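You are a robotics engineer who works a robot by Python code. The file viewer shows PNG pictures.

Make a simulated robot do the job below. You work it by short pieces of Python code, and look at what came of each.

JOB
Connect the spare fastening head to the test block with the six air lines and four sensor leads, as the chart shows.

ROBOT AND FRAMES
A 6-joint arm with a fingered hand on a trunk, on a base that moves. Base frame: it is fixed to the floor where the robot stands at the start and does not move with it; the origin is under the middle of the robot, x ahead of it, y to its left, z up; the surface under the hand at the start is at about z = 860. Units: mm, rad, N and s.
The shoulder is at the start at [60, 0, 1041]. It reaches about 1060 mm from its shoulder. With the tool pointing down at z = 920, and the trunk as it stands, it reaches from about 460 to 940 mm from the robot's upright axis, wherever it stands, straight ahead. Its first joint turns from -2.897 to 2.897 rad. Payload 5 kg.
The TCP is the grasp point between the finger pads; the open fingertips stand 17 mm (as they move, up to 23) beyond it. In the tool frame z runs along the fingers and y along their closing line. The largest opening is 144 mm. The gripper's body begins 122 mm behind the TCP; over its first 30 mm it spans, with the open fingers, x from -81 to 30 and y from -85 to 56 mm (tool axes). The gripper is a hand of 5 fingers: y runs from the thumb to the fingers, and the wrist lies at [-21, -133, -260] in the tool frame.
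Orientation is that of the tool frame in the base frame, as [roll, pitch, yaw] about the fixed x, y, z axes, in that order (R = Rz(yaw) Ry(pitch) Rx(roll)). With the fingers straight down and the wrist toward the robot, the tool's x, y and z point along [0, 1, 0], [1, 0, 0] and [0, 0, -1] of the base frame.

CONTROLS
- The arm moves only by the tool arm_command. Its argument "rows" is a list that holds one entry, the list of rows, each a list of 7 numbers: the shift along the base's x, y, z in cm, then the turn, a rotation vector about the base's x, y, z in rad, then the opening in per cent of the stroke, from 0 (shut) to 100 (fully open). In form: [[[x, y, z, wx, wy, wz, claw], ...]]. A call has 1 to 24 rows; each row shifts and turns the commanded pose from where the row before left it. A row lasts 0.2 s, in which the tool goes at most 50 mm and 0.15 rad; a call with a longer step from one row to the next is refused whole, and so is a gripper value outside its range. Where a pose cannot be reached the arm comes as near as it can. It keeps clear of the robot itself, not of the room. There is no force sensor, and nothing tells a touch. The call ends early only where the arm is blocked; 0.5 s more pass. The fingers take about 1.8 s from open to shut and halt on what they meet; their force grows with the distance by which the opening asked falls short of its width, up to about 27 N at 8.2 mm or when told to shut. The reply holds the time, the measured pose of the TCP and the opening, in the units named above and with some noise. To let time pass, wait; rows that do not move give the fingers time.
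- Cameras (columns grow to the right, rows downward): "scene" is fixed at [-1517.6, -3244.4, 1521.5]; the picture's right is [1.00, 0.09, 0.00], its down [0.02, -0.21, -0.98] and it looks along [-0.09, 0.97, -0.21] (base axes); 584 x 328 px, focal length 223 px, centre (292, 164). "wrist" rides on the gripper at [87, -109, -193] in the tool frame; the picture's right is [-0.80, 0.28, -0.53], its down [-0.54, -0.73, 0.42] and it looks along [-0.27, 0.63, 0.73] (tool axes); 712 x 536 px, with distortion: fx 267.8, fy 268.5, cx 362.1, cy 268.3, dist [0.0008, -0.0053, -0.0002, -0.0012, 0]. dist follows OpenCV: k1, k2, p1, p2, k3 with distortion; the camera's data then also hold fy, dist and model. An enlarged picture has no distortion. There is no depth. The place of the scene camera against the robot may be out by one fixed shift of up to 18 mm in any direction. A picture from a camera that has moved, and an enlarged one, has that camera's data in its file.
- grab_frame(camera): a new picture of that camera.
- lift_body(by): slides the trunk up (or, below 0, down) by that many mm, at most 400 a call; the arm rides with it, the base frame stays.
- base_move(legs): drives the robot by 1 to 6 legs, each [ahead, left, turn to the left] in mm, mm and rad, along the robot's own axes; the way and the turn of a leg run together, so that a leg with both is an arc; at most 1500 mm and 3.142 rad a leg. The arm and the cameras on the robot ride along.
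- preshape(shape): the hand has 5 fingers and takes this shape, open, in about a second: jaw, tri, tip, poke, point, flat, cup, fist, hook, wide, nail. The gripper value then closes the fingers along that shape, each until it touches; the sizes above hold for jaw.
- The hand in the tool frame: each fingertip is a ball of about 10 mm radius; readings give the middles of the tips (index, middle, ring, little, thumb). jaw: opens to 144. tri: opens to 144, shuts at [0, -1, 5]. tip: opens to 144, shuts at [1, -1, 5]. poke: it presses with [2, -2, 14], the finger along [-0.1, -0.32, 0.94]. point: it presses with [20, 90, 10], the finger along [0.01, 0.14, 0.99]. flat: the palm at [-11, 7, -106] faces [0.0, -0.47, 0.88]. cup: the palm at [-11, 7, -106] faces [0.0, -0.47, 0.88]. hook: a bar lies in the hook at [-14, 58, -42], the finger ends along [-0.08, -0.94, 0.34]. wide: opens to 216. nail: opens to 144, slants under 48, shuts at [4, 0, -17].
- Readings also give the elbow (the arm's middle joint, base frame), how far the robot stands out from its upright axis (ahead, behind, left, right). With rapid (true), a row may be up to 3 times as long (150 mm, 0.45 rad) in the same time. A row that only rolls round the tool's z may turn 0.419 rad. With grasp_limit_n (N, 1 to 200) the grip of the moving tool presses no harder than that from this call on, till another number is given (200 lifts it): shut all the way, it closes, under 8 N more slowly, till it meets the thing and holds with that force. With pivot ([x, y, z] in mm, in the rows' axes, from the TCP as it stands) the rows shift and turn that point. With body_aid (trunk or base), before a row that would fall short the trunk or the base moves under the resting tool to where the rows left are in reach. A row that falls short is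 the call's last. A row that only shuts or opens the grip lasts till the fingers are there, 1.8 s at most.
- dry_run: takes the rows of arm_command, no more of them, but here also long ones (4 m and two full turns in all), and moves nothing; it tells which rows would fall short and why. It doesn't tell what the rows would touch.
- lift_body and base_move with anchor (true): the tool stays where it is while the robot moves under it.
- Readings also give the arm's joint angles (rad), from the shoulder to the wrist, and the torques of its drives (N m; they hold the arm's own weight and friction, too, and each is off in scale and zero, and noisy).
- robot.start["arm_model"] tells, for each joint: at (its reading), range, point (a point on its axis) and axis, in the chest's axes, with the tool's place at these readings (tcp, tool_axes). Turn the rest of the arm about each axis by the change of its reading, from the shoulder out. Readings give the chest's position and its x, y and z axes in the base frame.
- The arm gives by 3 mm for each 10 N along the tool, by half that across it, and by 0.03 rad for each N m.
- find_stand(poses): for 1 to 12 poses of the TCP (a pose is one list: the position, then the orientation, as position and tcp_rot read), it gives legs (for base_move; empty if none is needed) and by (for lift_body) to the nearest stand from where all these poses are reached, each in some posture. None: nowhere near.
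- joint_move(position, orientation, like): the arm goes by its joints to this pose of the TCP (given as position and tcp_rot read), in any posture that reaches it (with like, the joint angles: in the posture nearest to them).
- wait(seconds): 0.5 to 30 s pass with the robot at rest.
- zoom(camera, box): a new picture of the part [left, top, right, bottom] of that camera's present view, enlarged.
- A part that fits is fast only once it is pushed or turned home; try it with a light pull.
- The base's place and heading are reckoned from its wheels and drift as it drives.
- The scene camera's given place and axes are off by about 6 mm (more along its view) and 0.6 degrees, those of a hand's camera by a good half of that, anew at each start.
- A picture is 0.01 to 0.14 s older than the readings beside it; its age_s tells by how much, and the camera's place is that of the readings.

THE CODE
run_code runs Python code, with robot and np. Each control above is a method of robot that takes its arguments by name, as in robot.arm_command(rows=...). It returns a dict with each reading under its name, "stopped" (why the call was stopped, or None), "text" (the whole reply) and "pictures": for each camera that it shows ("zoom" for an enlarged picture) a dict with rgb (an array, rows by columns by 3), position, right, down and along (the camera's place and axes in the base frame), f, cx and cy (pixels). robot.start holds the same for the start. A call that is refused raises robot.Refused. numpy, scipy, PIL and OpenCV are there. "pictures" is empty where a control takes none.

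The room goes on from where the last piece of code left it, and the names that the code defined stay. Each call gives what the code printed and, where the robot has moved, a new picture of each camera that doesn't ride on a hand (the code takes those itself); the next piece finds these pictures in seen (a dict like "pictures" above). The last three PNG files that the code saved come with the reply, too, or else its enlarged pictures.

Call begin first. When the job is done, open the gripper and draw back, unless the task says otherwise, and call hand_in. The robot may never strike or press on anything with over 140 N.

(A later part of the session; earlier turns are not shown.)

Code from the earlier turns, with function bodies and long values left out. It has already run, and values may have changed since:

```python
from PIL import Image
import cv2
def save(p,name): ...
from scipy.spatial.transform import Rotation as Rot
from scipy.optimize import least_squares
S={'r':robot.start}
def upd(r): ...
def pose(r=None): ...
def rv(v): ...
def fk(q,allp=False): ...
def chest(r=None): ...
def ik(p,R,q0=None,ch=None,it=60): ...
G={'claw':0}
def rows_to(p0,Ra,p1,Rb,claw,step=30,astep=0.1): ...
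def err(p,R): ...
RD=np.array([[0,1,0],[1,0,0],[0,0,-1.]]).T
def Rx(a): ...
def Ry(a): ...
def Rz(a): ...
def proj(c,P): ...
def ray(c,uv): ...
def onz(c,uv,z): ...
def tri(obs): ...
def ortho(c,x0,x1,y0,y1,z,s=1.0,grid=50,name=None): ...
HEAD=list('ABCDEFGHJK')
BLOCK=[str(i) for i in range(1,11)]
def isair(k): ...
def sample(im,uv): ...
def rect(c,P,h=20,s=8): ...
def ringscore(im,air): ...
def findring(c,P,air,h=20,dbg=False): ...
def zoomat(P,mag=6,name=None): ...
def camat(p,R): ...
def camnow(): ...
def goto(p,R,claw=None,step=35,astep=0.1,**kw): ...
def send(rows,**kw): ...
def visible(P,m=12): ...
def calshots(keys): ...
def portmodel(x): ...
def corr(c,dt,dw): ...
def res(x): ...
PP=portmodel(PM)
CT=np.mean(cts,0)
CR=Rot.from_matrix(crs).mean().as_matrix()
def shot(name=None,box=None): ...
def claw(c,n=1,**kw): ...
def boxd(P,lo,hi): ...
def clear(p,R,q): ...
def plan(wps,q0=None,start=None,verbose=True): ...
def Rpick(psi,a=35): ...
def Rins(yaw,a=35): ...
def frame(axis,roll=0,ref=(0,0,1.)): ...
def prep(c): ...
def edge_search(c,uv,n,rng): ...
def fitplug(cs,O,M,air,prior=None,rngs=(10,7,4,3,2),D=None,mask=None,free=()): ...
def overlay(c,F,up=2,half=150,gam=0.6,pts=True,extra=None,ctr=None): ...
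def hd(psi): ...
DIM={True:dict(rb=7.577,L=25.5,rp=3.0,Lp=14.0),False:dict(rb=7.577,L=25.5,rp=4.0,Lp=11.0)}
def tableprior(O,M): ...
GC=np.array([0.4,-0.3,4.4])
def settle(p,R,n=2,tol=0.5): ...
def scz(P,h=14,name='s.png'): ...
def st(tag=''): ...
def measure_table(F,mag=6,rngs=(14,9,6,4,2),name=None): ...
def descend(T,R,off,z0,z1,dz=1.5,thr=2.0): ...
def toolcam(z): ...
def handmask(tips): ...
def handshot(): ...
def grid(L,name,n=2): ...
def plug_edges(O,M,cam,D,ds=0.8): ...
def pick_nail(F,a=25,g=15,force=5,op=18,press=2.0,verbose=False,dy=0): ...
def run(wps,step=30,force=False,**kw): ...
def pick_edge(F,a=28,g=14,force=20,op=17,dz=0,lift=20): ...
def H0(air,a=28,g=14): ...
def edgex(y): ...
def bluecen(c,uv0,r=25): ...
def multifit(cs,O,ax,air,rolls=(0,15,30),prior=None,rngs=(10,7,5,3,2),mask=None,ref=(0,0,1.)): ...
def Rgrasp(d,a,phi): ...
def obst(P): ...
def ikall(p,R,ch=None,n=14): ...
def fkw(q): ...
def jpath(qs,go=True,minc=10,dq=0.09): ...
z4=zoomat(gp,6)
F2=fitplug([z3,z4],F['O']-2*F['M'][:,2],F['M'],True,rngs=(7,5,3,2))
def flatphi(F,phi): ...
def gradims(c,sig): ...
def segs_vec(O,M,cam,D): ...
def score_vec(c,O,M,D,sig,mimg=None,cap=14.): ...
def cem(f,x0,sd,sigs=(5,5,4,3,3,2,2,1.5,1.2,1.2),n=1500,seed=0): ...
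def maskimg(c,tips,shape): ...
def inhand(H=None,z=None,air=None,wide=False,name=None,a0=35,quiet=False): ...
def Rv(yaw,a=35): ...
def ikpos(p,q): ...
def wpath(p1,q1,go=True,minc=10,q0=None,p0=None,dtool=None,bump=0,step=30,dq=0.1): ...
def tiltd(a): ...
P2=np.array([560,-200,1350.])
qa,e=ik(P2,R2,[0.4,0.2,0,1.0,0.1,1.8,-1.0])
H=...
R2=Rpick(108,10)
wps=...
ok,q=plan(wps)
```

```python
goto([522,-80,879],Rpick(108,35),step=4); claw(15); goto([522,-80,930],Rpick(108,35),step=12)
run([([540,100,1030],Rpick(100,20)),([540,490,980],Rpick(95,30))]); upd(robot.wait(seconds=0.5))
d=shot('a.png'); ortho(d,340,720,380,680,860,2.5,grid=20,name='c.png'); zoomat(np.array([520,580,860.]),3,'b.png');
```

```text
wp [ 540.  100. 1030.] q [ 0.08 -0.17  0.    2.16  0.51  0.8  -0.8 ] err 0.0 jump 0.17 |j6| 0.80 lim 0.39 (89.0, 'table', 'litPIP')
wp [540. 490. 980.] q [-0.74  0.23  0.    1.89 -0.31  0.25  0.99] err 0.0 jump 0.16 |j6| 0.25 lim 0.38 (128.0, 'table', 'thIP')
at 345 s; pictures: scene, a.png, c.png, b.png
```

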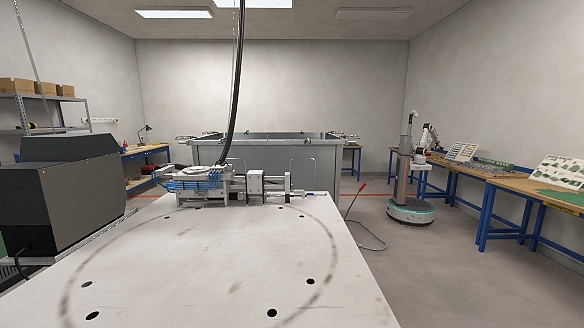

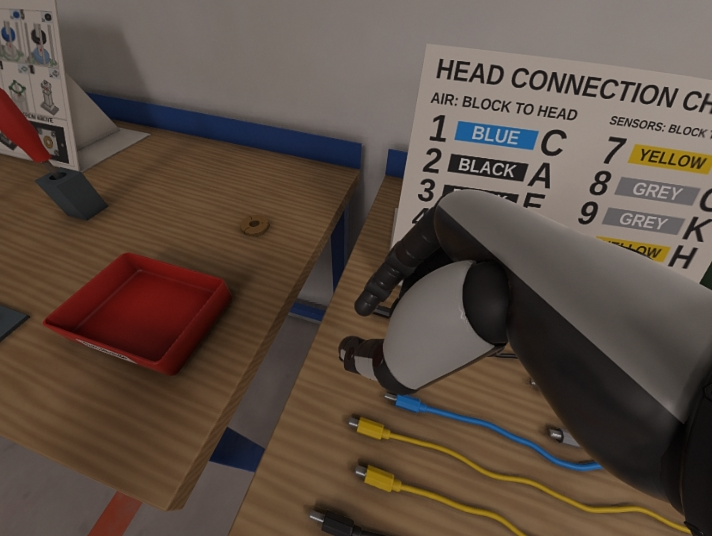

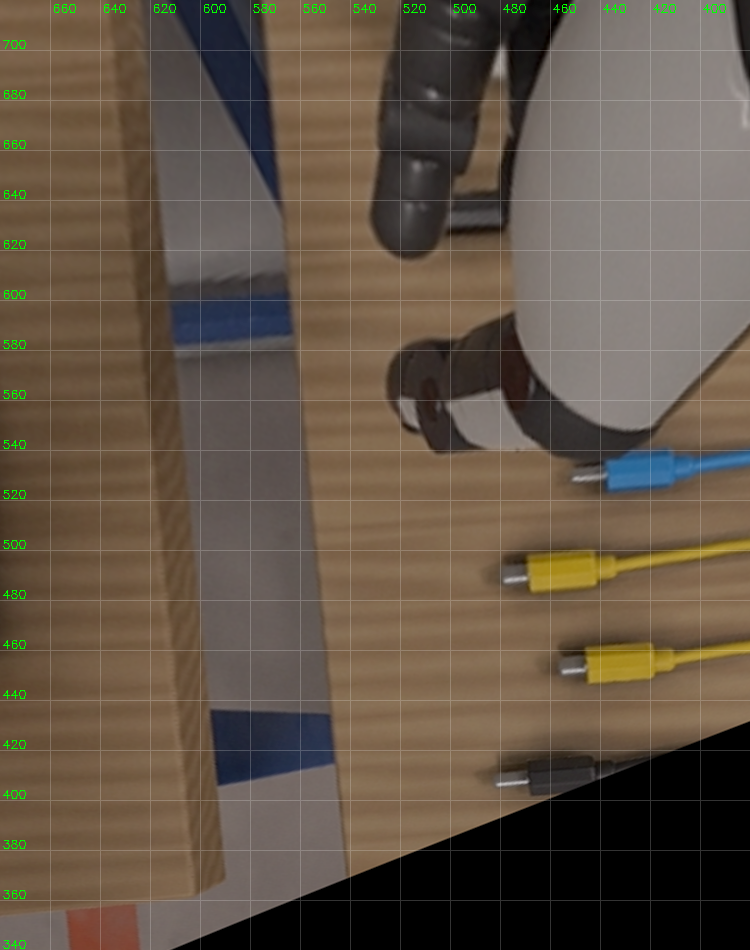

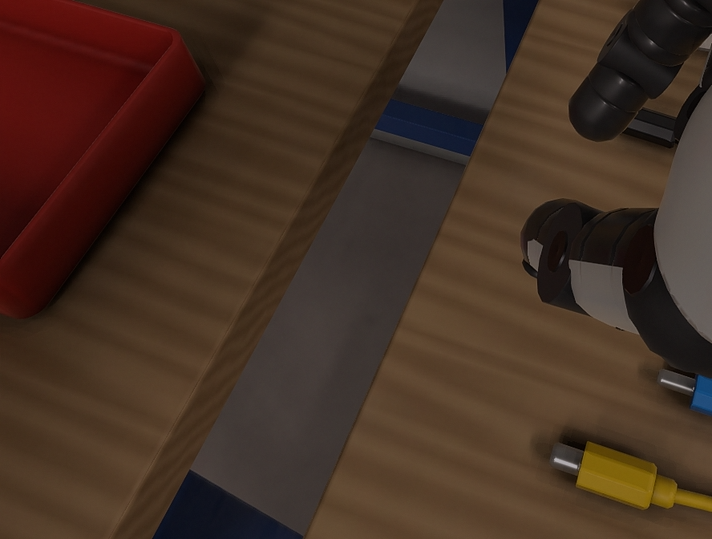

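```python
def lefty(x): return 541+0.095*(x-370)
c_,Rc_=chest()
tests=[('gap410',[410,560,868],Rpick(95,32)),('gap580',[580,577,868],Rpick(95,32)),('gap635',[635,582,868],Rpick(95,32)),('drag',[570,250,877],Rpick(95,28)),('K',PP['K']+[0,0,20],Rins(5,42)),('A',PP['A']+[0,0,20],Rins(5,42)),('10',PP['10']+[0,0,20],Rins(5,42)),('1',PP['1']+[0,0,20],Rins(30,42)),('front-400',[445,-400,868],Rpick(185,30)),('front-100',[415,-100,868],Rpick(185,30))]
for dc in [(0,0,0),(0,0,-120),(0,0,120),(0,-250,0),(-120,150,0)]:
    print(dc)
    for nm,P,R in tests:
        s=[q for q in ikall(np.array(P),R,ch=(c_+dc,Rc_),n=8) if q[5]>0]
        print('  ',nm,*s)
```

```text
(0, 0, 0)
   gap410 [-1.04  0.34  0.    2.09 -1.97  0.3   2.86]
   gap580 [-0.8   0.6   0.    1.67 -0.99  0.1   1.81]
   gap635 [-0.74  0.7   0.    1.49 -0.25  0.14  1.01]
   drag [-0.24  0.18  0.    2.25  1.61  0.33 -1.35]
   K [ 0.44  0.59  0.    1.57 -1.67  0.24  0.61]
   A [-0.29  0.41  0.    1.85 -1.65  0.92  0.7 ]
   10 [ 0.31  1.26  0.    0.27 -0.71  0.82 -0.68]
   1 [-0.14  0.63  0.    1.36 -1.2   0.43  0.1 ]
   front-400
   front-100 [ 0.41  0.57  0.    1.71 -0.29  1.96 -2.65]
(0, 0, -120)
   gap410 [-1.04  0.14  0.    2.   -0.99  0.37  1.82]
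   gap580 [-0.8   0.44  0.    1.59 -0.33  0.34  1.01]
   gap635 [-0.74  0.56  0.    1.41 -0.18  0.4   0.8 ]
   drag [-0.24 -0.03  0.    2.14  0.7   0.46 -0.46]
   K [ 0.44  0.46  0.    1.45 -0.83  0.36 -0.31]
   A [-0.29  0.26  0.    1.74 -1.44  1.01  0.33]
   10
   1 [-0.14  0.56  0.    1.19 -0.84  0.62 -0.4 ]
   front-400
   front-100 [ 0.41  0.41  0.    1.63 -0.49  2.32 -2.78]
(0, 0, 120)
   gap410 [-1.04  0.62  0.    2.06 -2.61  0.48 -2.83]
   gap580 [-0.8   0.82  0.    1.65 -2.76  0.19 -2.74]
   gap635 [-0.74  0.91  0.    1.47 -2.78  0.08 -2.72]
   drag [-0.24  0.48  0.    2.24  2.29  0.5  -2.16]
   K
   A [-0.29  0.63  0.    1.86 -1.89  0.91  1.04]
   10 [ 0.31  1.27  0.    0.55 -0.89  0.55 -0.31]
   1 [-0.14  0.79  0.    1.42 -1.78  0.38  0.74]
   front-400 [ 0.76  1.39  0.    0.53 -1.06  2.73  2.87]
   front-100 [ 0.41  0.79  0.    1.7  -0.16  1.69 -2.6 ]
(0, -250, 0)
   gap410 [-1.23  0.89  0.    1.16 -1.03  0.58  1.85]
   gap580
   gap635
   drag [-0.73  0.45  0.    1.85 -0.89  0.09  1.62]
   K [ 0.    0.45  0.    1.79 -1.71  0.66  0.71]
   A [-0.67  0.7   0.    1.37 -1.52  1.35  0.47]
   10 [-0.02  0.95  0.    0.83 -1.18  0.87 -0.07]
   1 [-0.49  0.9   0.    0.91 -1.23  0.88  0.  ]
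   front-400 [ 0.46  0.68  0.    1.52 -0.4   2.09 -2.74]
   front-100 [-0.05  0.46  0.    1.88  0.14  1.66 -2.24]
(-120, 150, 0)
   gap410 [-0.6   0.28  0.    2.18  2.62  0.18 -1.98]
   gap580 [-0.46  0.62  0.    1.63  1.12  0.22 -0.58]
   gap635 [-0.43  0.75  0.    1.41  0.79  0.3  -0.31]
   drag [ 0.11  0.43  0.    1.88  1.08  0.62 -1.21]
   K
   A [ 0.01  0.65  0.    1.46 -1.52  0.67  0.47]
   10
   1 [ 0.09  1.12  0.    0.52 -0.44  0.6  -0.88]
   front-400
   front-100
at 345 s; pictures: none, as the robot has not moved
```

```python
def trunk(by):
    r=upd(robot.lift_body(by=by)); G['cmd']=None
    if r['stopped']: print(r['text'])
    print('chest',r['chest position'])
goto([560,300,1150],Rpick(95,20)); trunk(-150)
run([([578,190,950],Rpick(95,30))]); upd(robot.wait(seconds=0.5))
F=measure_table(dict(O=np.array([567.7,263,867]),M=frame(hd(96)),air=False),rngs=(20,14,9,6,4,2),name='a.png')
def zt(a): return 860+6.5*np.sin(np.radians(a))+17.8*np.cos(np.radians(a))
def drag(F,pts,a=30,g=21,op=14,force=4,dz=-0.7,psis=None,check=True):
    Rp=Rpick(F['psi'],a); gp=F['O']-g*F['ax']; T=gp-Rp@GC; T[2]=zt(a)+dz
    claw(op,grasp_limit_n=force)
    wps=[(T+[0,0,35],Rp),(T+[0,0,12],Rp)]
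    ends=[]
    for i,P in enumerate(pts):
        R=Rp if psis is None else Rpick(psis[i],a); Q=np.r_[P[:2],0]-R@GC; Q[2]=T[2]; ends.append((Q,R))
    ok,q=plan(wps+[(T,Rp)]+ends,verbose=False)
    if not ok: plan(wps+[(T,Rp)]+ends); raise RuntimeError('plan')
    goto(*wps[0]); goto(*wps[1],step=12); upd(robot.wait(seconds=0.5))
    off=G['cmd'][0]-wps[1][0]-0.6*err(*wps[1])[:3]
    goto(T+off,Rp,step=4); st('down'); claw(0); st('shut')
    for Q,R in ends: goto(Q+off,R,step=10,astep=0.05); st('drag')
    z=handshot(); claw(op+2); goto(G['cmd'][0]+[0,0,25],ends[-1][1],step=10)
    return z
z=drag(F,[[578,330],[582,460],[575,lefty(575)+3]]); save(z,'b.png')
run([([585,505,945],Rpick(95,30))]); upd(robot.wait(seconds=0.5)); z=zoomat(np.array([575,570,867.]),6,'c.png')
```

```text
chest [0.5, 0.9, 890.7]
wp [578. 190. 950.] q [-0.07 -0.12  0.    1.99  0.49  0.8  -0.46] err 0.0 jump 0.18 |j6| 0.78 lim 0.58 (98.0, 'table', 'thIP')
plug [564.06 261.94 867.01] psi 96.4 55 / 195
down [567.3 238.4 879.2] 20.6 [ 0.8 20.4  6.1] [  1.2 -21.1   4.4] [ -2.22 -15.24 -14.57   0.53  -0.85   0.02]
shut [568.  239.5 878. ] 4.8 [ 3.  12.1  6.9] [  0.7 -17.6   3.4] [ -1.34 -16.19 -15.19   0.72  -0.98  -0.03]
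drag [578.3 328.7 877.5] 4.7 [ 2.1 11.   6.4] [ -0.2 -17.7   3.8] [ -2.09 -17.16 -15.08   0.34  -1.52   0.  ]
drag [583.2 458.8 877.7] 5.5 [ 2.1 11.   6.4] [  0.4 -16.6   4.5] [ -1.85 -21.61 -15.18  -0.14  -1.95   0.  ]
drag [576.  562.8 878.5] 4.1 [2.6 9.8 5.6] [  1.7 -15.4   4.5] [ -1.06 -24.68 -14.27  -0.56  -1.73  -0.1 ]
wp [585. 505. 945.] q [-0.7   0.25  0.    1.58 -0.2   0.59  0.67] err 0.0 jump 0.08 |j6| 0.56 lim 0.99 (72.0, 'table', 'thIP')
at 370 s; pictures: scene, a.png, b.png, c.png
```

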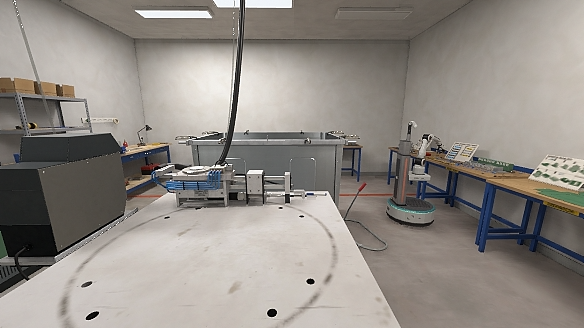

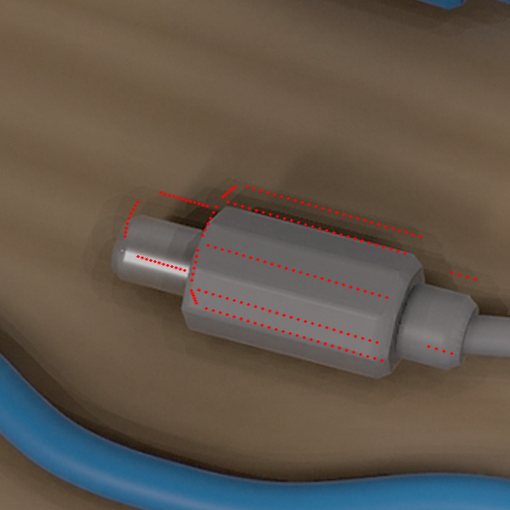

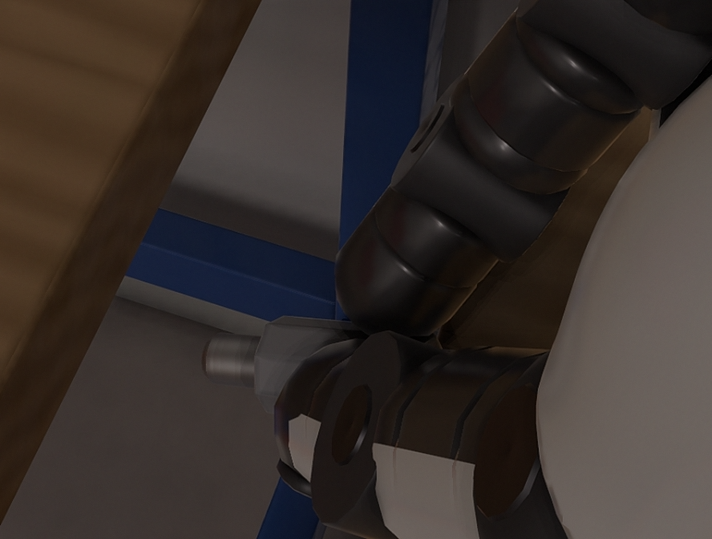

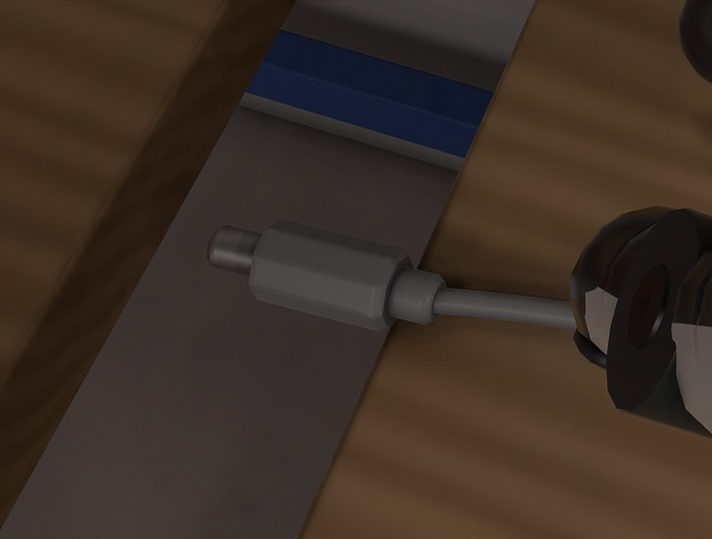

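```python
def wpose(X):
    X=np.atleast_2d(X)  # centre x,y,z (14 behind the face), heading, droop, roll
    M=(Rot.from_euler('z',X[:,3:4],degrees=True)*Rot.from_euler('y',X[:,4:5],degrees=True)*Rot.from_matrix(frame([1,0,0]))*Rot.from_euler('z',X[:,5:6],degrees=True)).as_matrix()
    return X[:,:3]+14*M[:,:,2],M
def wmask(z):
    m=maskimg(toolcam(z),z['tips'],S['r']['shape']); return m
def findplug(zs,x0,sd,air,mode='table',name=None,quiet=False):
    zs=zs if isinstance(zs,list) else [zs]; D=DIM[air]; ms=[wmask(z) for z in zs]
    def pri(O,M):
        if mode=='table': return np.stack([(O[...,2]-867)/0.6,M[...,2,2]/0.02,M[...,2,0]/0.08],-1)
        if mode=='edge': return np.stack([((O-26*M[...,:,2])[...,2]-866.3)/1.5],-1)
        return np.zeros(O.shape[:-1]+(1,))
    def f(X,sg):
        O,M=wpose(X); return sum(score_vec(z,O,M,D,sg*z['f']/1600*(1 if sg>2 else 1),m) for z,m in zip(zs,ms))-0.1*(pri(O,M)**2).sum(-1)
    x,s=cem(f,x0,sd,sigs=(7,6,5,4,3,3,2,2,1.5,1.2)); O,M=wpose(x)
    def mk(c_,uv,W): return cv2.remap(ms[[id(z) for z in zs].index(id(c_))],uv[:,0:1].astype(np.float32),uv[:,1:2].astype(np.float32),cv2.INTER_NEAREST)[:,0]
    F=fitplug(zs,O[0],M[0],air,pri,rngs=(3,2,2),mask=mk); d=F['M'][:,2]
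    F['psi']=np.degrees(np.arctan2(d[1],d[0]))%360; F['droop']=-np.degrees(np.arcsin(d[2])); F['ax']=hd(F['psi']); F['C']=F['O']-14*d; F['z']=zs[-1]; F['s']=s
    F['roll']=np.degrees(np.arctan2(F['M'][2,0],F['M'][2,1])); F['x']=np.r_[F['C'],F['psi'],F['droop'],F['roll']]
    if not quiet: print('plug C',F['C'],'psi %.1f droop %.1f roll %.0f s %.1f'%(F['psi'],F['droop'],F['roll'],s),F['inl'],'/',F['n'])
    F['ims']=[overlay(z,F,1.3,190) for z in zs]
    if name: grid(F['ims'],name,len(zs))
    for z in zs:
        for k in [k for k in z if isinstance(k,tuple)]: del z[k]
    return F
za=z
run([([560,525,925],Rpick(95,10))]); upd(robot.wait(seconds=0.5)); zb=zoomat(np.array([573,575,865.]),6)
F=findplug([za],[573,574,865,93,10,0],[3,3,1.5,6,8,12],False,'edge')
F=findplug([za,zb],[573,574,865,93,10,0],[3,3,1.5,6,8,12],False,'edge',name='a.png')
```

```text
wp [560. 525. 925.] q [-0.88  0.39  0.    1.34 -0.72  1.02  0.76] err 0.0 jump 0.17 |j6| 0.69 lim 1.04 (76.0, 'table', 'thIP')
plug C [574.68 571.59 863.48] psi 95.1 droop 8.7 roll -1 s 10.2 188 / 195
plug C [574.9  571.9  862.82] psi 95.1 droop 8.9 roll -2 s 20.4 315 / 390
at 372 s; pictures: scene, a.png
```

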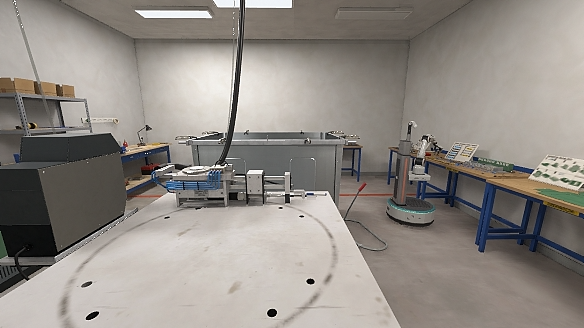

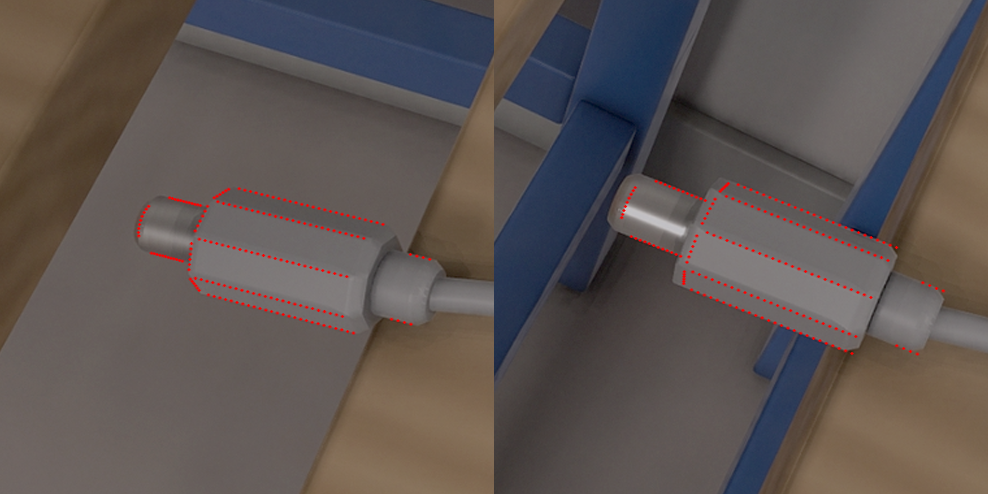

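```python
def pinch(F,tilt=32,g=17,force=15,op=16,dz=0,phi=0,app=35,minc=0):
    d=F['M'][:,2]; R=Rgrasp(d,tilt+F['droop'],phi); gp=F['O']-g*d+[0,0,dz]; T=gp-R@GC
    up=-R[:,2]*0.5+np.array([0,0,0.5]); up/=np.linalg.norm(up)
    wps=[(T+up*app,R),(T+up*14,R),(T,R)]
    ok,q=plan(wps,verbose=False)
    if not ok: plan(wps); raise RuntimeError('plan')
    claw(op,grasp_limit_n=force)
    goto(*wps[0]); goto(*wps[1],step=12); upd(robot.wait(seconds=0.5))
    off=G['cmd'][0]-wps[1][0]-0.6*err(*wps[1])[:3]; st('above')
    goto(T+off,R,step=4); upd(robot.wait(seconds=0.5)); st('at'); print(err(T,R))
    claw(0,n=2,grasp_limit_n=force); st('shut')
    return T+off,R
T,R=pinch(F,g=12.5,force=6)
goto(T+7*F['ax'],R,step=3); claw(16); goto(G['cmd'][0]+[0,0,30],R,step=10)
run([([585,512,945],Rpick(95,30))]); upd(robot.wait(seconds=0.5)); za=zoomat(F['C']+[0,7,0],6)
F=findplug([za],F['x']+[0,7,-2,0,5,0],[3,3,1.5,6,8,12],False,'edge',name='a.png')
```

```text
above [576.3 567.5 878.7] 23.4 [ 0.2 22.6  6.5] [  0.  -23.1   3.5] [ -1.22 -27.24 -17.39  -0.5   -2.45   0.03]
at [576.3 569.9 865.1] 23.4 [ 0.2 22.6  6.5] [  0.  -23.1   3.5] [ -1.28 -27.43 -17.24  -0.53  -2.45   0.05]
[ 1.   -0.84 -1.01 -0.23 -0.29 -0.34]
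shut [576.3 570.  865.1] 10.8 [ 1.4 14.6  6.1] [  0.2 -16.2   3.2] [ -0.96 -27.45 -17.11  -0.49  -2.46   0.06]
wp [585. 512. 945.] q [-0.71  0.26  0.    1.56 -0.21  0.6   0.69] err 0.0 jump 0.10 |j6| 0.52 lim 1.01 (60.0, 'table', 'thIP')
plug C [578.56 579.42 860.72] psi 94.6 droop 14.9 roll -21 s 7.8 151 / 163
at 383 s; pictures: scene, a.png
```

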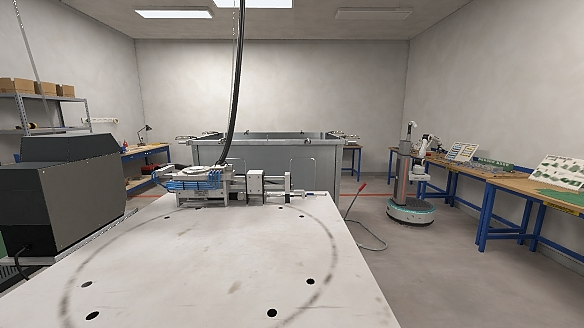

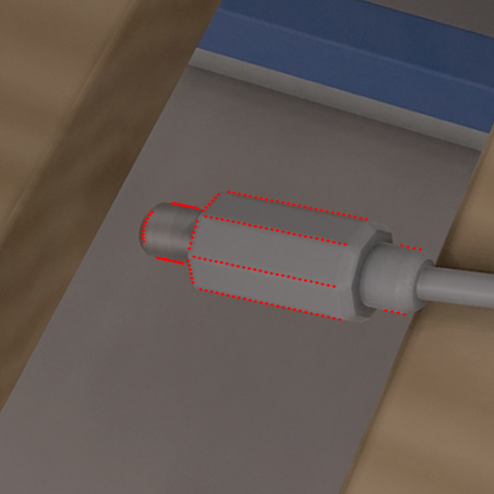

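```python
zb=None
run([([560,530,925],Rpick(95,10))]); upd(robot.wait(seconds=0.5)); zb=zoomat(F['C'],6)
F=findplug([za,zb],F['x'],[1.5,1.5,1.5,3,4,6],False,'free')
T,R=pinch(F,tilt=28,g=17.5,force=15)
H=inhand(air=False,a0=43); L=[H['im']]
goto(T+[0,-5,60],R,step=10); H=inhand(H,wide=True); L.append(H['im']); st()
grid(L,'a.png')
```

```text
wp [560. 530. 925.] q [-0.88  0.4   0.    1.32 -0.72  1.03  0.77] err 0.0 jump 0.15 |j6| 0.70 lim 1.06 (76.0, 'table', 'thIP')
plug C [578.47 579.11 861.58] psi 94.8 droop 14.7 roll -25 s 16.1 297 / 390
above [580.7 570.7 878.9] 22.6 [-0.9 22.3  6.3] [  0.6 -22.    3.9] [ -1.29 -28.04 -17.28  -0.67  -2.32   0.08]
at [580.3 573.3 865.2] 22.6 [-0.9 22.3  6.3] [  0.6 -22.    3.9] [ -1.15 -28.18 -17.25  -0.68  -2.32   0.08]
[ 1.05 -0.05 -0.96 -0.14 -0.19  0.01]
shut [580.3 573.3 865.1] 9.9 [ 1.4 14.6  5.9] [ -0.4 -15.1   3.9] [ -1.43 -28.34 -17.28  -0.65  -2.42   0.08]
hand tip [24.19 -1.   23.02] tilt 38.5 skew -3.5 grip -18.8 off [ 0.38  0.59 -0.42] x [18.44 -1.26 -0.01 36.01 -4.26 -4.48] s 7.8 135 / 195
hand tip [24.33 -1.01 22.9 ] tilt 38.1 skew -3.6 grip -18.9 off [ 0.37  0.6  -0.41] x [19.19  0.64  1.06 33.78 -5.37 -4.6 ] s 8.6 132 / 195
 [580.  568.8 924.3] 9.9 [ 1.4 14.6  5.9] [ -0.4 -15.1   3.9] [ -1.56 -26.57 -17.56  -0.7   -2.39   0.06]
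at 392 s; pictures: scene, a.png
```

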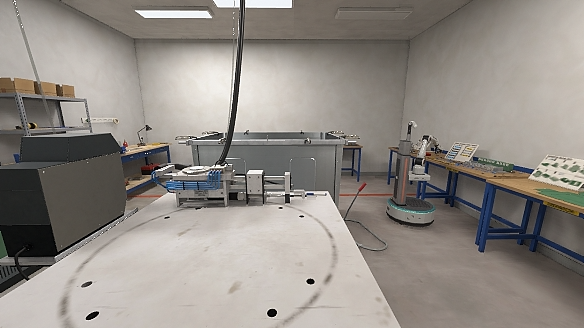

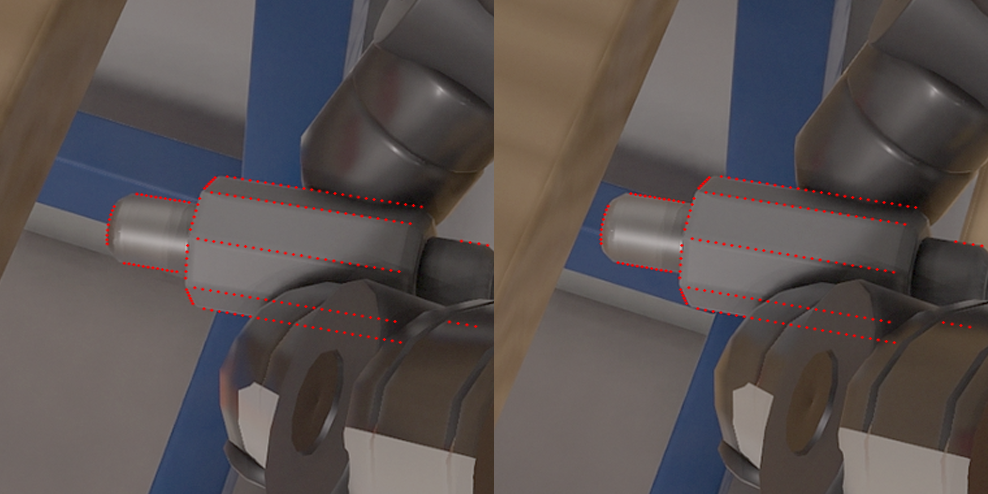

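```python
R1=Rpick(95,15)
run([([580,450,1050],R1),([580,280,1150],R1)],step=25)
trunk(170); print(pose()[0])
wps=[([560,150,1350],Rpick(95,5)),([520,-200,1350],Rpick(95,0)),([500,-390,1300],Rpick(95,-15))]
run(wps,step=25); upd(robot.wait(seconds=1.5)); scz([520,-430,1080],28,'a.png')
def Rvert(H,yaw):
    R=Rins(yaw,H['tilt']); d=R@H['M'][:,2]; w=np.cross(d,[0,0,-1.]); s=np.linalg.norm(w)
    return rv(w/max(s,1e-9)*np.arcsin(s))@R
Ri=Rvert(H,8)
plan([([505,-390,1230],Rpick(100,-25)),([600,-400,1130],Rpick(100,-45)),([720,-410,1020],Ri),(PP['K']+[0,0,40],Ri)])
c_,Rc_=chest(); print(ikall(PP['K']+[0,0,20],Ri,ch=(c_-[0,0,120],Rc_)))
```

```text
wp [ 580.  450. 1050.] q [-0.72  0.24  0.    1.26 -0.55  1.17  0.47] err 0.0 jump 0.09 |j6| 0.74 lim 1.15 (90.0, 'chart', 'midPIP')
wp [ 580.  280. 1150.] q [-0.43  0.03  0.    1.25 -0.4   1.38  0.04] err 0.0 jump 0.07 |j6| 1.18 lim 1.22 (168.0, 'chart', 'idxmid')
chest [0.9, -0.2, 1060.0]
[ 580.   282.2 1320. ]
wp [ 560.  150. 1350.] q [-0.25 -0.06  0.    1.24 -0.49  1.56 -0.27] err 0.0 jump 0.07 |j6| 1.41 lim 1.21 (334.0, 'chart', 'idxmid')
wp [ 520. -200. 1350.] q [ 0.62  0.    0.    1.17 -0.14  1.76 -1.19] err 0.0 jump 0.07 |j6| 1.56 lim 1.10 (385.0, 'chart', 'idxmid')
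wp [ 500. -390. 1300.] q [ 0.87  0.12  0.    1.17 -0.05  1.52 -1.49] err 0.0 jump 0.05 |j6| 1.52 lim 1.13 (443.0, 'head', 'idxmid')
wp [ 505. -390. 1230.] q [ 0.83 -0.02  0.    1.54  0.1   1.13 -1.57] err 0.0 jump 0.22 |j6| 1.13 lim 1.03 (375.0, 'head', 'idxmid')
wp [ 600. -400. 1130.] q [ 0.59  0.04  0.    1.83 -0.05  0.35 -1.17] err 0.0 jump 0.16 |j6| 0.35 lim 0.74 (239.0, 'head', 'idxmid')
wp [ 720. -410. 1020.] q [ 0.45  0.41  0.    1.71 -2.01  0.21  0.92] err 0.0 jump 0.55 |j6| 0.14 lim 0.74 (96.0, 'head', 'idxmid')
wp [ 744.51 -416.14  950.28] q [ 0.45  0.56  0.    1.66 -2.42  0.29  1.3 ] err 0.0 jump 0.24 |j6| 0.25 lim 0.44 (26.0, 'head', 'idxmid')
[array([ 0.45,  0.44,  0.  ,  1.59, -1.48,  0.21,  0.38]), array([ 0.45,  0.44,  0.  ,  1.59,  1.77, -0.21, -2.66])]
at 409 s; pictures: scene, a.png
```

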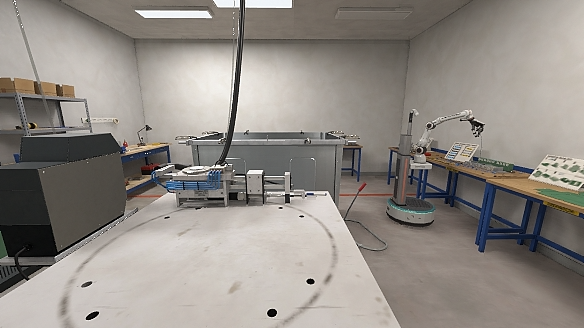

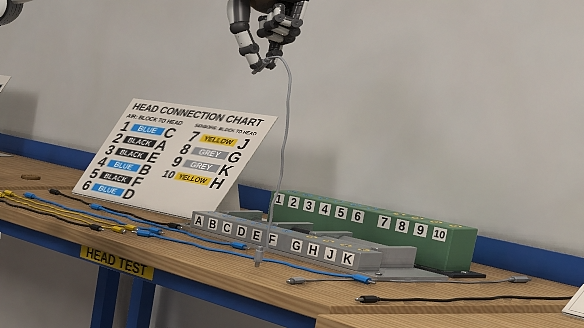

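```python
def trunk(by,anchor=False):
    r=upd(robot.lift_body(by=by,anchor=anchor)) if anchor else upd(robot.lift_body(by=by)); G['cmd']=None
    if r['stopped']: print(r['text'])
    print('chest',r['chest position'],pose()[0])
run([([540,-410,1250],Rpick(95,-25)),([600,-420,1190],Rpick(92,-35))],step=15)
trunk(-150,True)
Ri=Rvert(H,-3)
run([([700,-420,1070],Ri),(PP['K']+[0,0,70],Ri)],step=15); upd(robot.wait(seconds=0.5))
H=inhand(H,wide=True,name='a.png'); st(); scz([620,-430,940],18,'s.png'); shot('b.png');
```

```text
wp [ 540. -410. 1250.] q [ 0.77  0.09  0.    1.37 -0.02  1.14 -1.39] err 0.0 jump 0.21 |j6| 1.14 lim 1.20 (380.0, 'head', 'idxmid')
wp [ 600. -420. 1190.] q [ 0.63  0.13  0.    1.51 -0.18  0.75 -1.08] err 0.0 jump 0.14 |j6| 0.75 lim 1.06 (297.0, 'head', 'idxmid')
chest [0.8, 0.4, 910.1] [ 602.4 -422.7 1191. ]
wp [ 700. -420. 1070.] q [ 0.41  0.29  0.    1.37 -0.93  0.64 -0.35] err 0.0 jump 0.19 |j6| 0.64 lim 1.04 (148.0, 'head', 'idxmid')
wp [ 744.51 -416.14  980.28] q [ 0.38  0.44  0.    1.39 -1.17  0.56 -0.03] err 0.0 jump 0.08 |j6| 0.56 lim 1.17 (56.0, 'head', 'idxmid')
hand tip [27.06 -1.84 18.17] tilt 31.0 skew -1.7 grip -18.0 off [ 1.07 -0.1  -1.79] x [18.68  0.91  1.42 28.1  -2.98  2.65] s 7.8 117 / 195
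 [ 744.2 -416.4  978.2] 9.3 [ 1.9 14.   6.1] [  0.4 -16.7   4. ] [ -1.22 -28.85 -17.99  -1.25  -1.44   0.31]
at 424 s; pictures: scene, a.png, s.png, b.png
```

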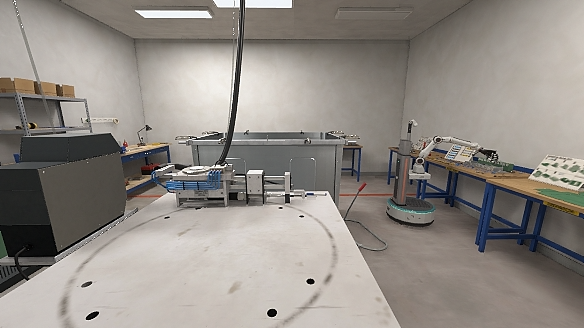

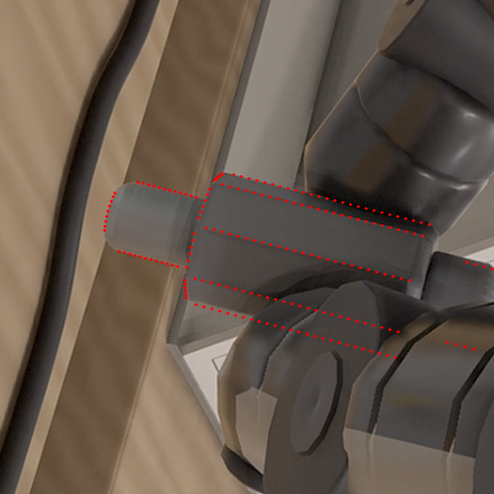

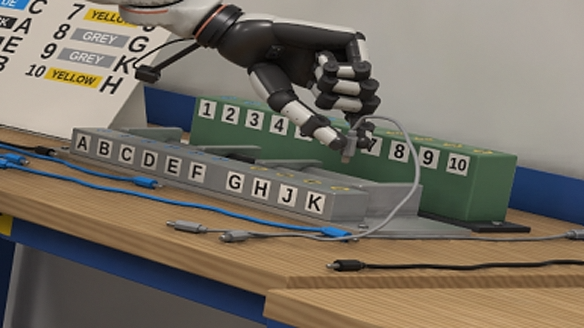

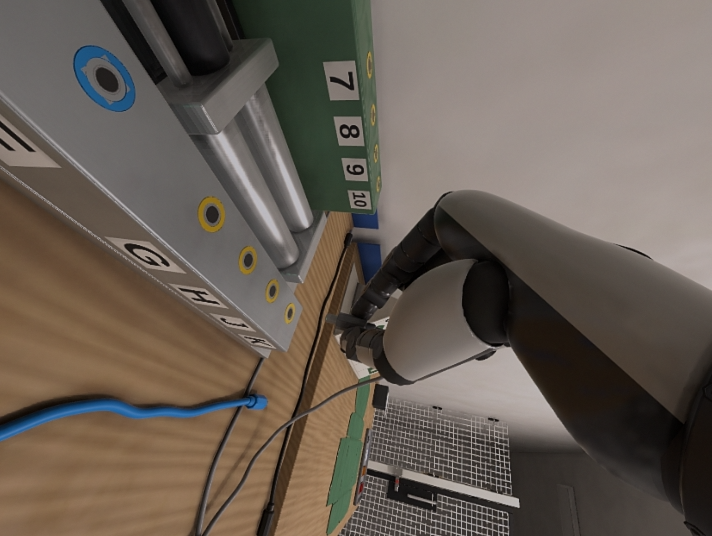

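```python
def portcam(z0,keys,extra=(),verbose=False):
    # pose of the tool at picture z0, refined by rings
    obs=[]
    for z,ks in [(z0,keys)]+list(extra):
        for k in ks:
            uv=proj(z,PP[k])
            if not(40<uv[0]<670 and 40<uv[1]<500): continue
            o=findring(z,PP[k],isair(k))
            if o is None or o[2]<28 or abs(o[1]-9.5)>0.5 or np.linalg.norm(o[0]-PP[k])>7: 
                if verbose: print('ring',k,'bad',None if o is None else o[1:])
                continue
            obs.append((k,z,proj(z,o[0]),o[2]/72))
    def f(x):
        out=[x[:3]/0.7,x[3:]/0.002]
        for k,z,uv,w in obs:
            c=corr(z,x[:3],x[3:]); d=np.linalg.norm(PP[k]-c['position']); out.append((proj(c,PP[k])-uv)/c['f']*d/0.08*w)
        return np.concatenate(out)
    o=least_squares(f,np.zeros(6),x_scale=[1,1,1,.003,.003,.003],loss='soft_l1',f_scale=2); c=corr(z0,o.x[:3],o.x[3:])
    M=np.array([c['right'],c['down'],c['along']]).T; Rt=M@CR.T
    if verbose: print('rings',[(k,round(w,2)) for k,_,_,w in obs],'dx',o.x[:3],np.degrees(o.x[3:]),'res',np.abs(o.fun[6:]).max() if obs else None)
    return (c['position']-Rt@CT,Rt),c,obs
def portshot():
    uv=proj(camat(np.zeros(3),np.eye(3)),np.array([26,-1,16.])); w,h=712/6,536/6
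    return shot(None,[uv[0]-w/2,uv[1]-h/2,uv[0]+w/2,uv[1]+h/2])
def nbrs(k):
    row=HEAD if k in HEAD else BLOCK; i=row.index(k); return row[max(0,i-1):i]
def look(H,k,name=None,wide=False,far=True):
    z=portshot(); H=inhand(H,z,wide=wide); row=HEAD if k in HEAD else BLOCK; i=row.index(k); ex=[]
    if far:
        for j in (i-3,i-2):
            if j>=0 and visible(PP[row[j]]): ex.append((zoomat(PP[row[j]],3.5),row[max(0,j-1):j+2])); break
    (p,R),c,obs=portcam(z,[k]+nbrs(k),ex,verbose=True)
    tip=p+R@H['tip']; d=R@H['M'][:,2]; e=tip-PP[k]; v=PP[k]-c['position']; v[2]=0; v/=np.linalg.norm(v); l=np.array([-v[1],v[0],0])
    H['e']=e; H['d']=d; H['v']=v; H['l']=l
    print('tip-port',e,'depth %.2f lat %.2f'%(e@v,e@l),'lean',np.degrees(d[:2]))
    th=np.linspace(0,2*np.pi,40); ring=PP[k]+9.5*np.c_[np.cos(th),np.sin(th),0*th]; drop=np.r_[tip[:2],PP[k][2]]+DIM[H['air']]['rp']*np.c_[np.cos(th),np.sin(th),0*th]
    im=overlay(H['c'],H,2.2,130,extra=(np.vstack([ring[::2],drop[::2]])-p)@R,ctr=H['tip']); H['im']=im
    if name: Image.fromarray(im).save(name)
    return H
def hover(H,k,h,yaw):
    R=Rvert(H,yaw); T=PP[k]+[0,0,h]-R@H['tip']; goto(T,R,step=10,astep=0.05); upd(robot.wait(seconds=0.5)); return T,R
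def nudge(d,step=3,wait=0.5):
    p,R=G['cmd']; goto(p+np.array(d,float),R,step=step)
    if wait: upd(robot.wait(seconds=wait))
T,Ri=hover(H,'K',20,-3); H=look(H,'K'); L=[H['im']]
T,Ri=hover(H,'K',6,-3); H=look(H,'K'); L.append(H['im']); st()
grid(L,'a.png')
```

```text
hand tip [23.65  1.74 24.39] tilt 39.3 skew 2.4 grip -18.9 off [-0.37  0.57  0.41] x [18.9   0.59  0.51 39.21  2.71  2.93] s 7.1 96 / 195
rings [('K', np.float64(0.75)), ('J', np.float64(0.79)), ('G', np.float64(1.0)), ('H', np.float64(0.85))] dx [ 0.14 -0.59 -0.28] [0.01 0.02 0.01] res 0.13871143564673002
tip-port [ 3.04 -6.73 19.21] depth 7.39 lat -0.07 lean [ 3.89 -8.53]
hand tip [27.18 -2.01 18.83] tilt 27.8 skew -4.0 grip -18.7 off [ 0.03  0.14 -0.03] x [18.97  2.01  1.34 25.83 -5.04  3.18] s 8.2 100 / 195
rings [('K', np.float64(0.86)), ('J', np.float64(1.0)), ('G', np.float64(1.0)), ('H', np.float64(1.0))] dx [-1.17  0.49 -0.05] [-0.01 -0.06 -0.03] res 0.20949713448402915
tip-port [-3.96  8.5   6.59] depth -9.38 lat -0.02 lean [-5.53 11.87]
 [ 744.5 -411.5  950.5] 9.8 [ 1.9 14.   6.1] [ -0.1 -15.2   4. ] [ -1.1  -29.59 -17.79  -1.31  -1.61   0.34]
at 428 s; pictures: scene, a.png
```

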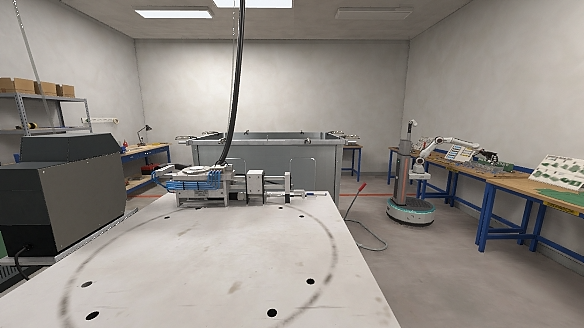

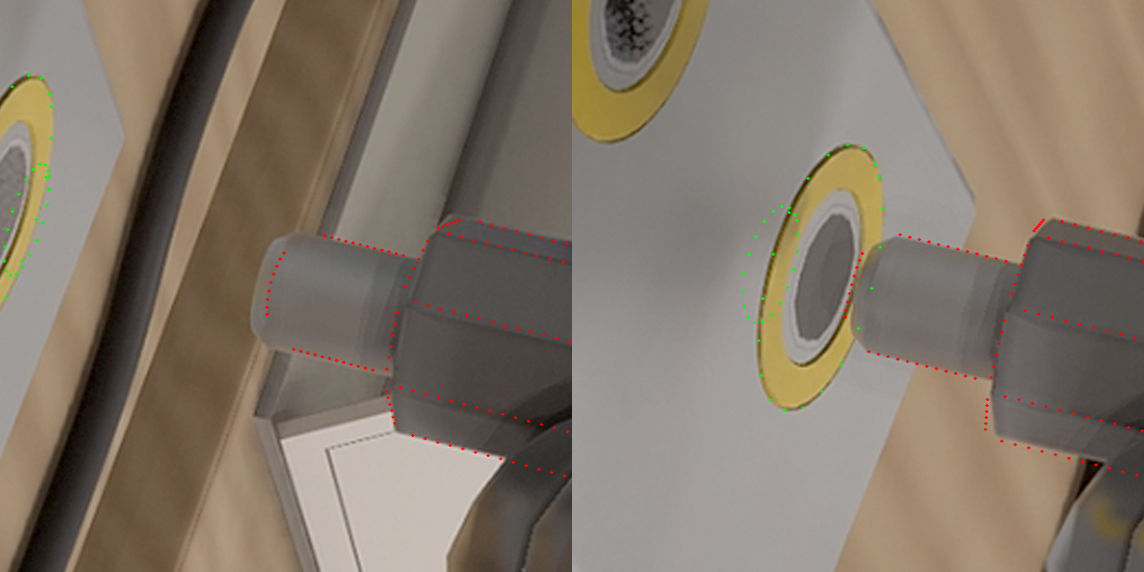

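```python
def crop(z,c,half=(110,80),up=6,lo=None,hi=None):
    A=np.array([[up,0,up*(half[0]-c[0])],[0,up,up*(half[1]-c[1])]],float)
    im=cv2.warpAffine(z['rgb'],A,(2*half[0]*up,2*half[1]*up),flags=cv2.INTER_CUBIC).astype(float)
    lo=np.percentile(im,1) if lo is None else lo; hi=np.percentile(im,99) if hi is None else hi
    return (255*np.clip((im-lo)/(hi-lo),0,1)**0.7).astype(np.uint8),A
im,A=crop(H['z'],proj(H['c'],H['O']-8*H['M'][:,2]),(150,75),4); 
im2,A=crop(z4,proj(z4,F2['O']-12*F2['M'][:,2]),(150,75),4)
Image.fromarray(np.vstack([im,im2])).save('a.png')
scz(PP['K']+[0,0,15],5,'s.png');
```

```text
at 428 s; pictures: a.png, s.png
```

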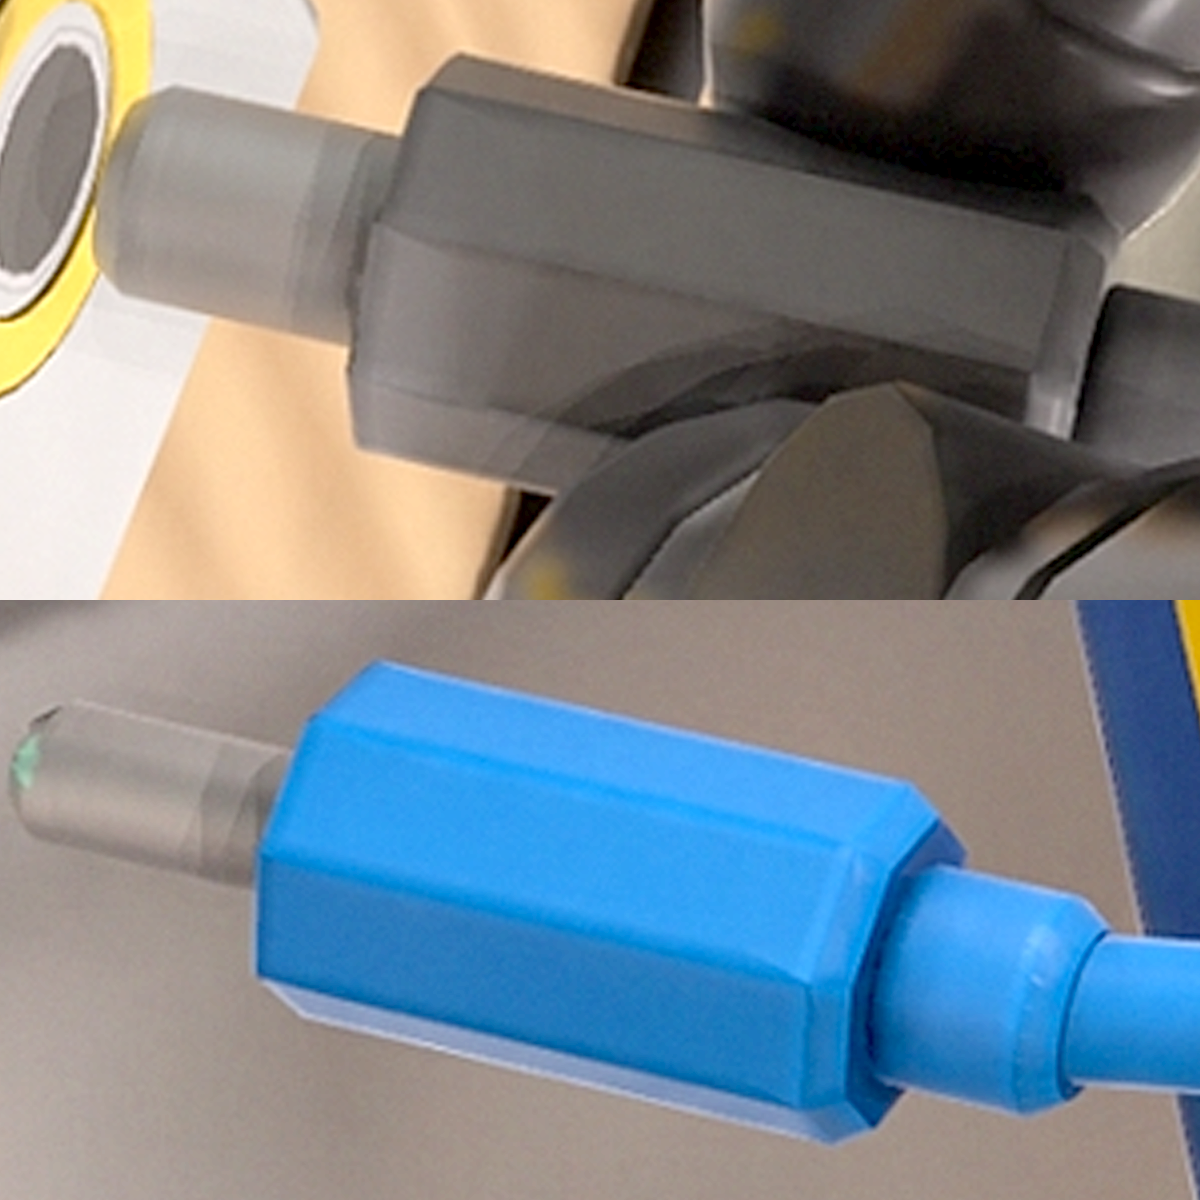

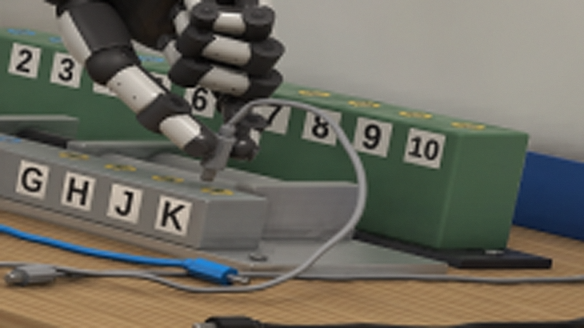

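```python
claw(0,n=3,grasp_limit_n=200); st()
c4=proj(z4,F2['O']-12*F2['M'][:,2]) if F2['air'] else None
def unc(p): return np.array([(p[0])/4-150+c4[0],(p[1]-600)/4-75+c4[1]])
fr=[unc(p) for p in [(381,661),(316,714),(259,848),(257,974),(297,1014)]]
r1=[unc(p) for p in [(909,782),(843,845),(808,980),(803,1105),(832,1143)]]
r2=[unc(p) for p in [(940,818),(882,872),(851,984),(848,1093),(869,1124)]]
V8=np.array([[np.cos((k-.5)*np.pi/4),np.sin((k-.5)*np.pi/4),0] for k in range(8)])
uv=proj(z4,F2['O']+7.577*V8@F2['M'].T); e_=F2['M'].T@(z4['position']-F2['O'])
near=np.argsort(-(V8@e_))[:5]; near=near[np.argsort(uv[near][:,1])]; print(near,uv[near],np.array(fr))
def f(x):
    O=F2['O']+x[:3]; M=rv(x[3:6])@F2['M']; Z=np.array([0,0,1.])
    P=np.vstack([7.577*V8[near],7.577*V8[near]-x[6]*Z,x[8]*V8[near]-x[7]*Z]); return (proj(z4,O+P@M.T)-np.vstack([fr,r1,r2])).ravel()
o=least_squares(f,[0,0,0,0,0,0,26.5,28,6.3]); print(o.x,o.fun)
O=F2['O']+o.x[:3]; M=rv(o.x[3:6])@F2['M']
def onaxis(p):
    d=ray(z4,unc(p)); n=z4['position']-O; n-=M[:,2]*(n@M[:,2]); t=((O-z4['position'])@n)/(d@n); q=M.T@(z4['position']+t*d-O); return np.array([np.hypot(q[0],q[1]),q[2]])
for p in [(72,702),(36,832),(1068,893),(1024,1112),(1108,934),(1080,1088)]: print(p,onaxis(p))
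```

```text
[ 744.5 -411.5  950.4] 9.6 [ 4.  12.5  5.9] [  0.3 -14.7   2.2] [ -1.3  -29.8  -17.62  -1.27  -1.63   0.32]
[2 1 0 7 6] [[286.84 201.49]
 [270.25 214.95]
 [256.62 247.66]
 [254.54 279.68]
 [265.15 291.28]] [[286.66 202.38]
 [270.41 215.63]
 [256.16 249.13]
 [255.66 280.63]
 [265.66 290.63]]
[ 2.39  2.72 -1.07  0.01 -0.02  0.03 24.43 25.96  6.41] [-0.57 -0.39 -0.8   0.93  0.53  0.24 -0.17 -0.27  0.92 -0.14 -0.09  0.09  2.32 -0.17 -0.72 -0.13 -1.53  0.03  0.01  0.24 -0.88 -0.01  1.85 -0.27 -0.26  0.28
 -1.31 -0.47  0.7   0.05]
(72, 702) [ 2.85 13.64]
(36, 832) [ 2.77 13.5 ]
(1068, 893) [  4.59 -32.02]
(1024, 1112) [  4.39 -32.55]
(1108, 934) [  3.34 -34.15]
(1080, 1088) [  2.93 -34.63]
at 429 s; pictures: scene
```

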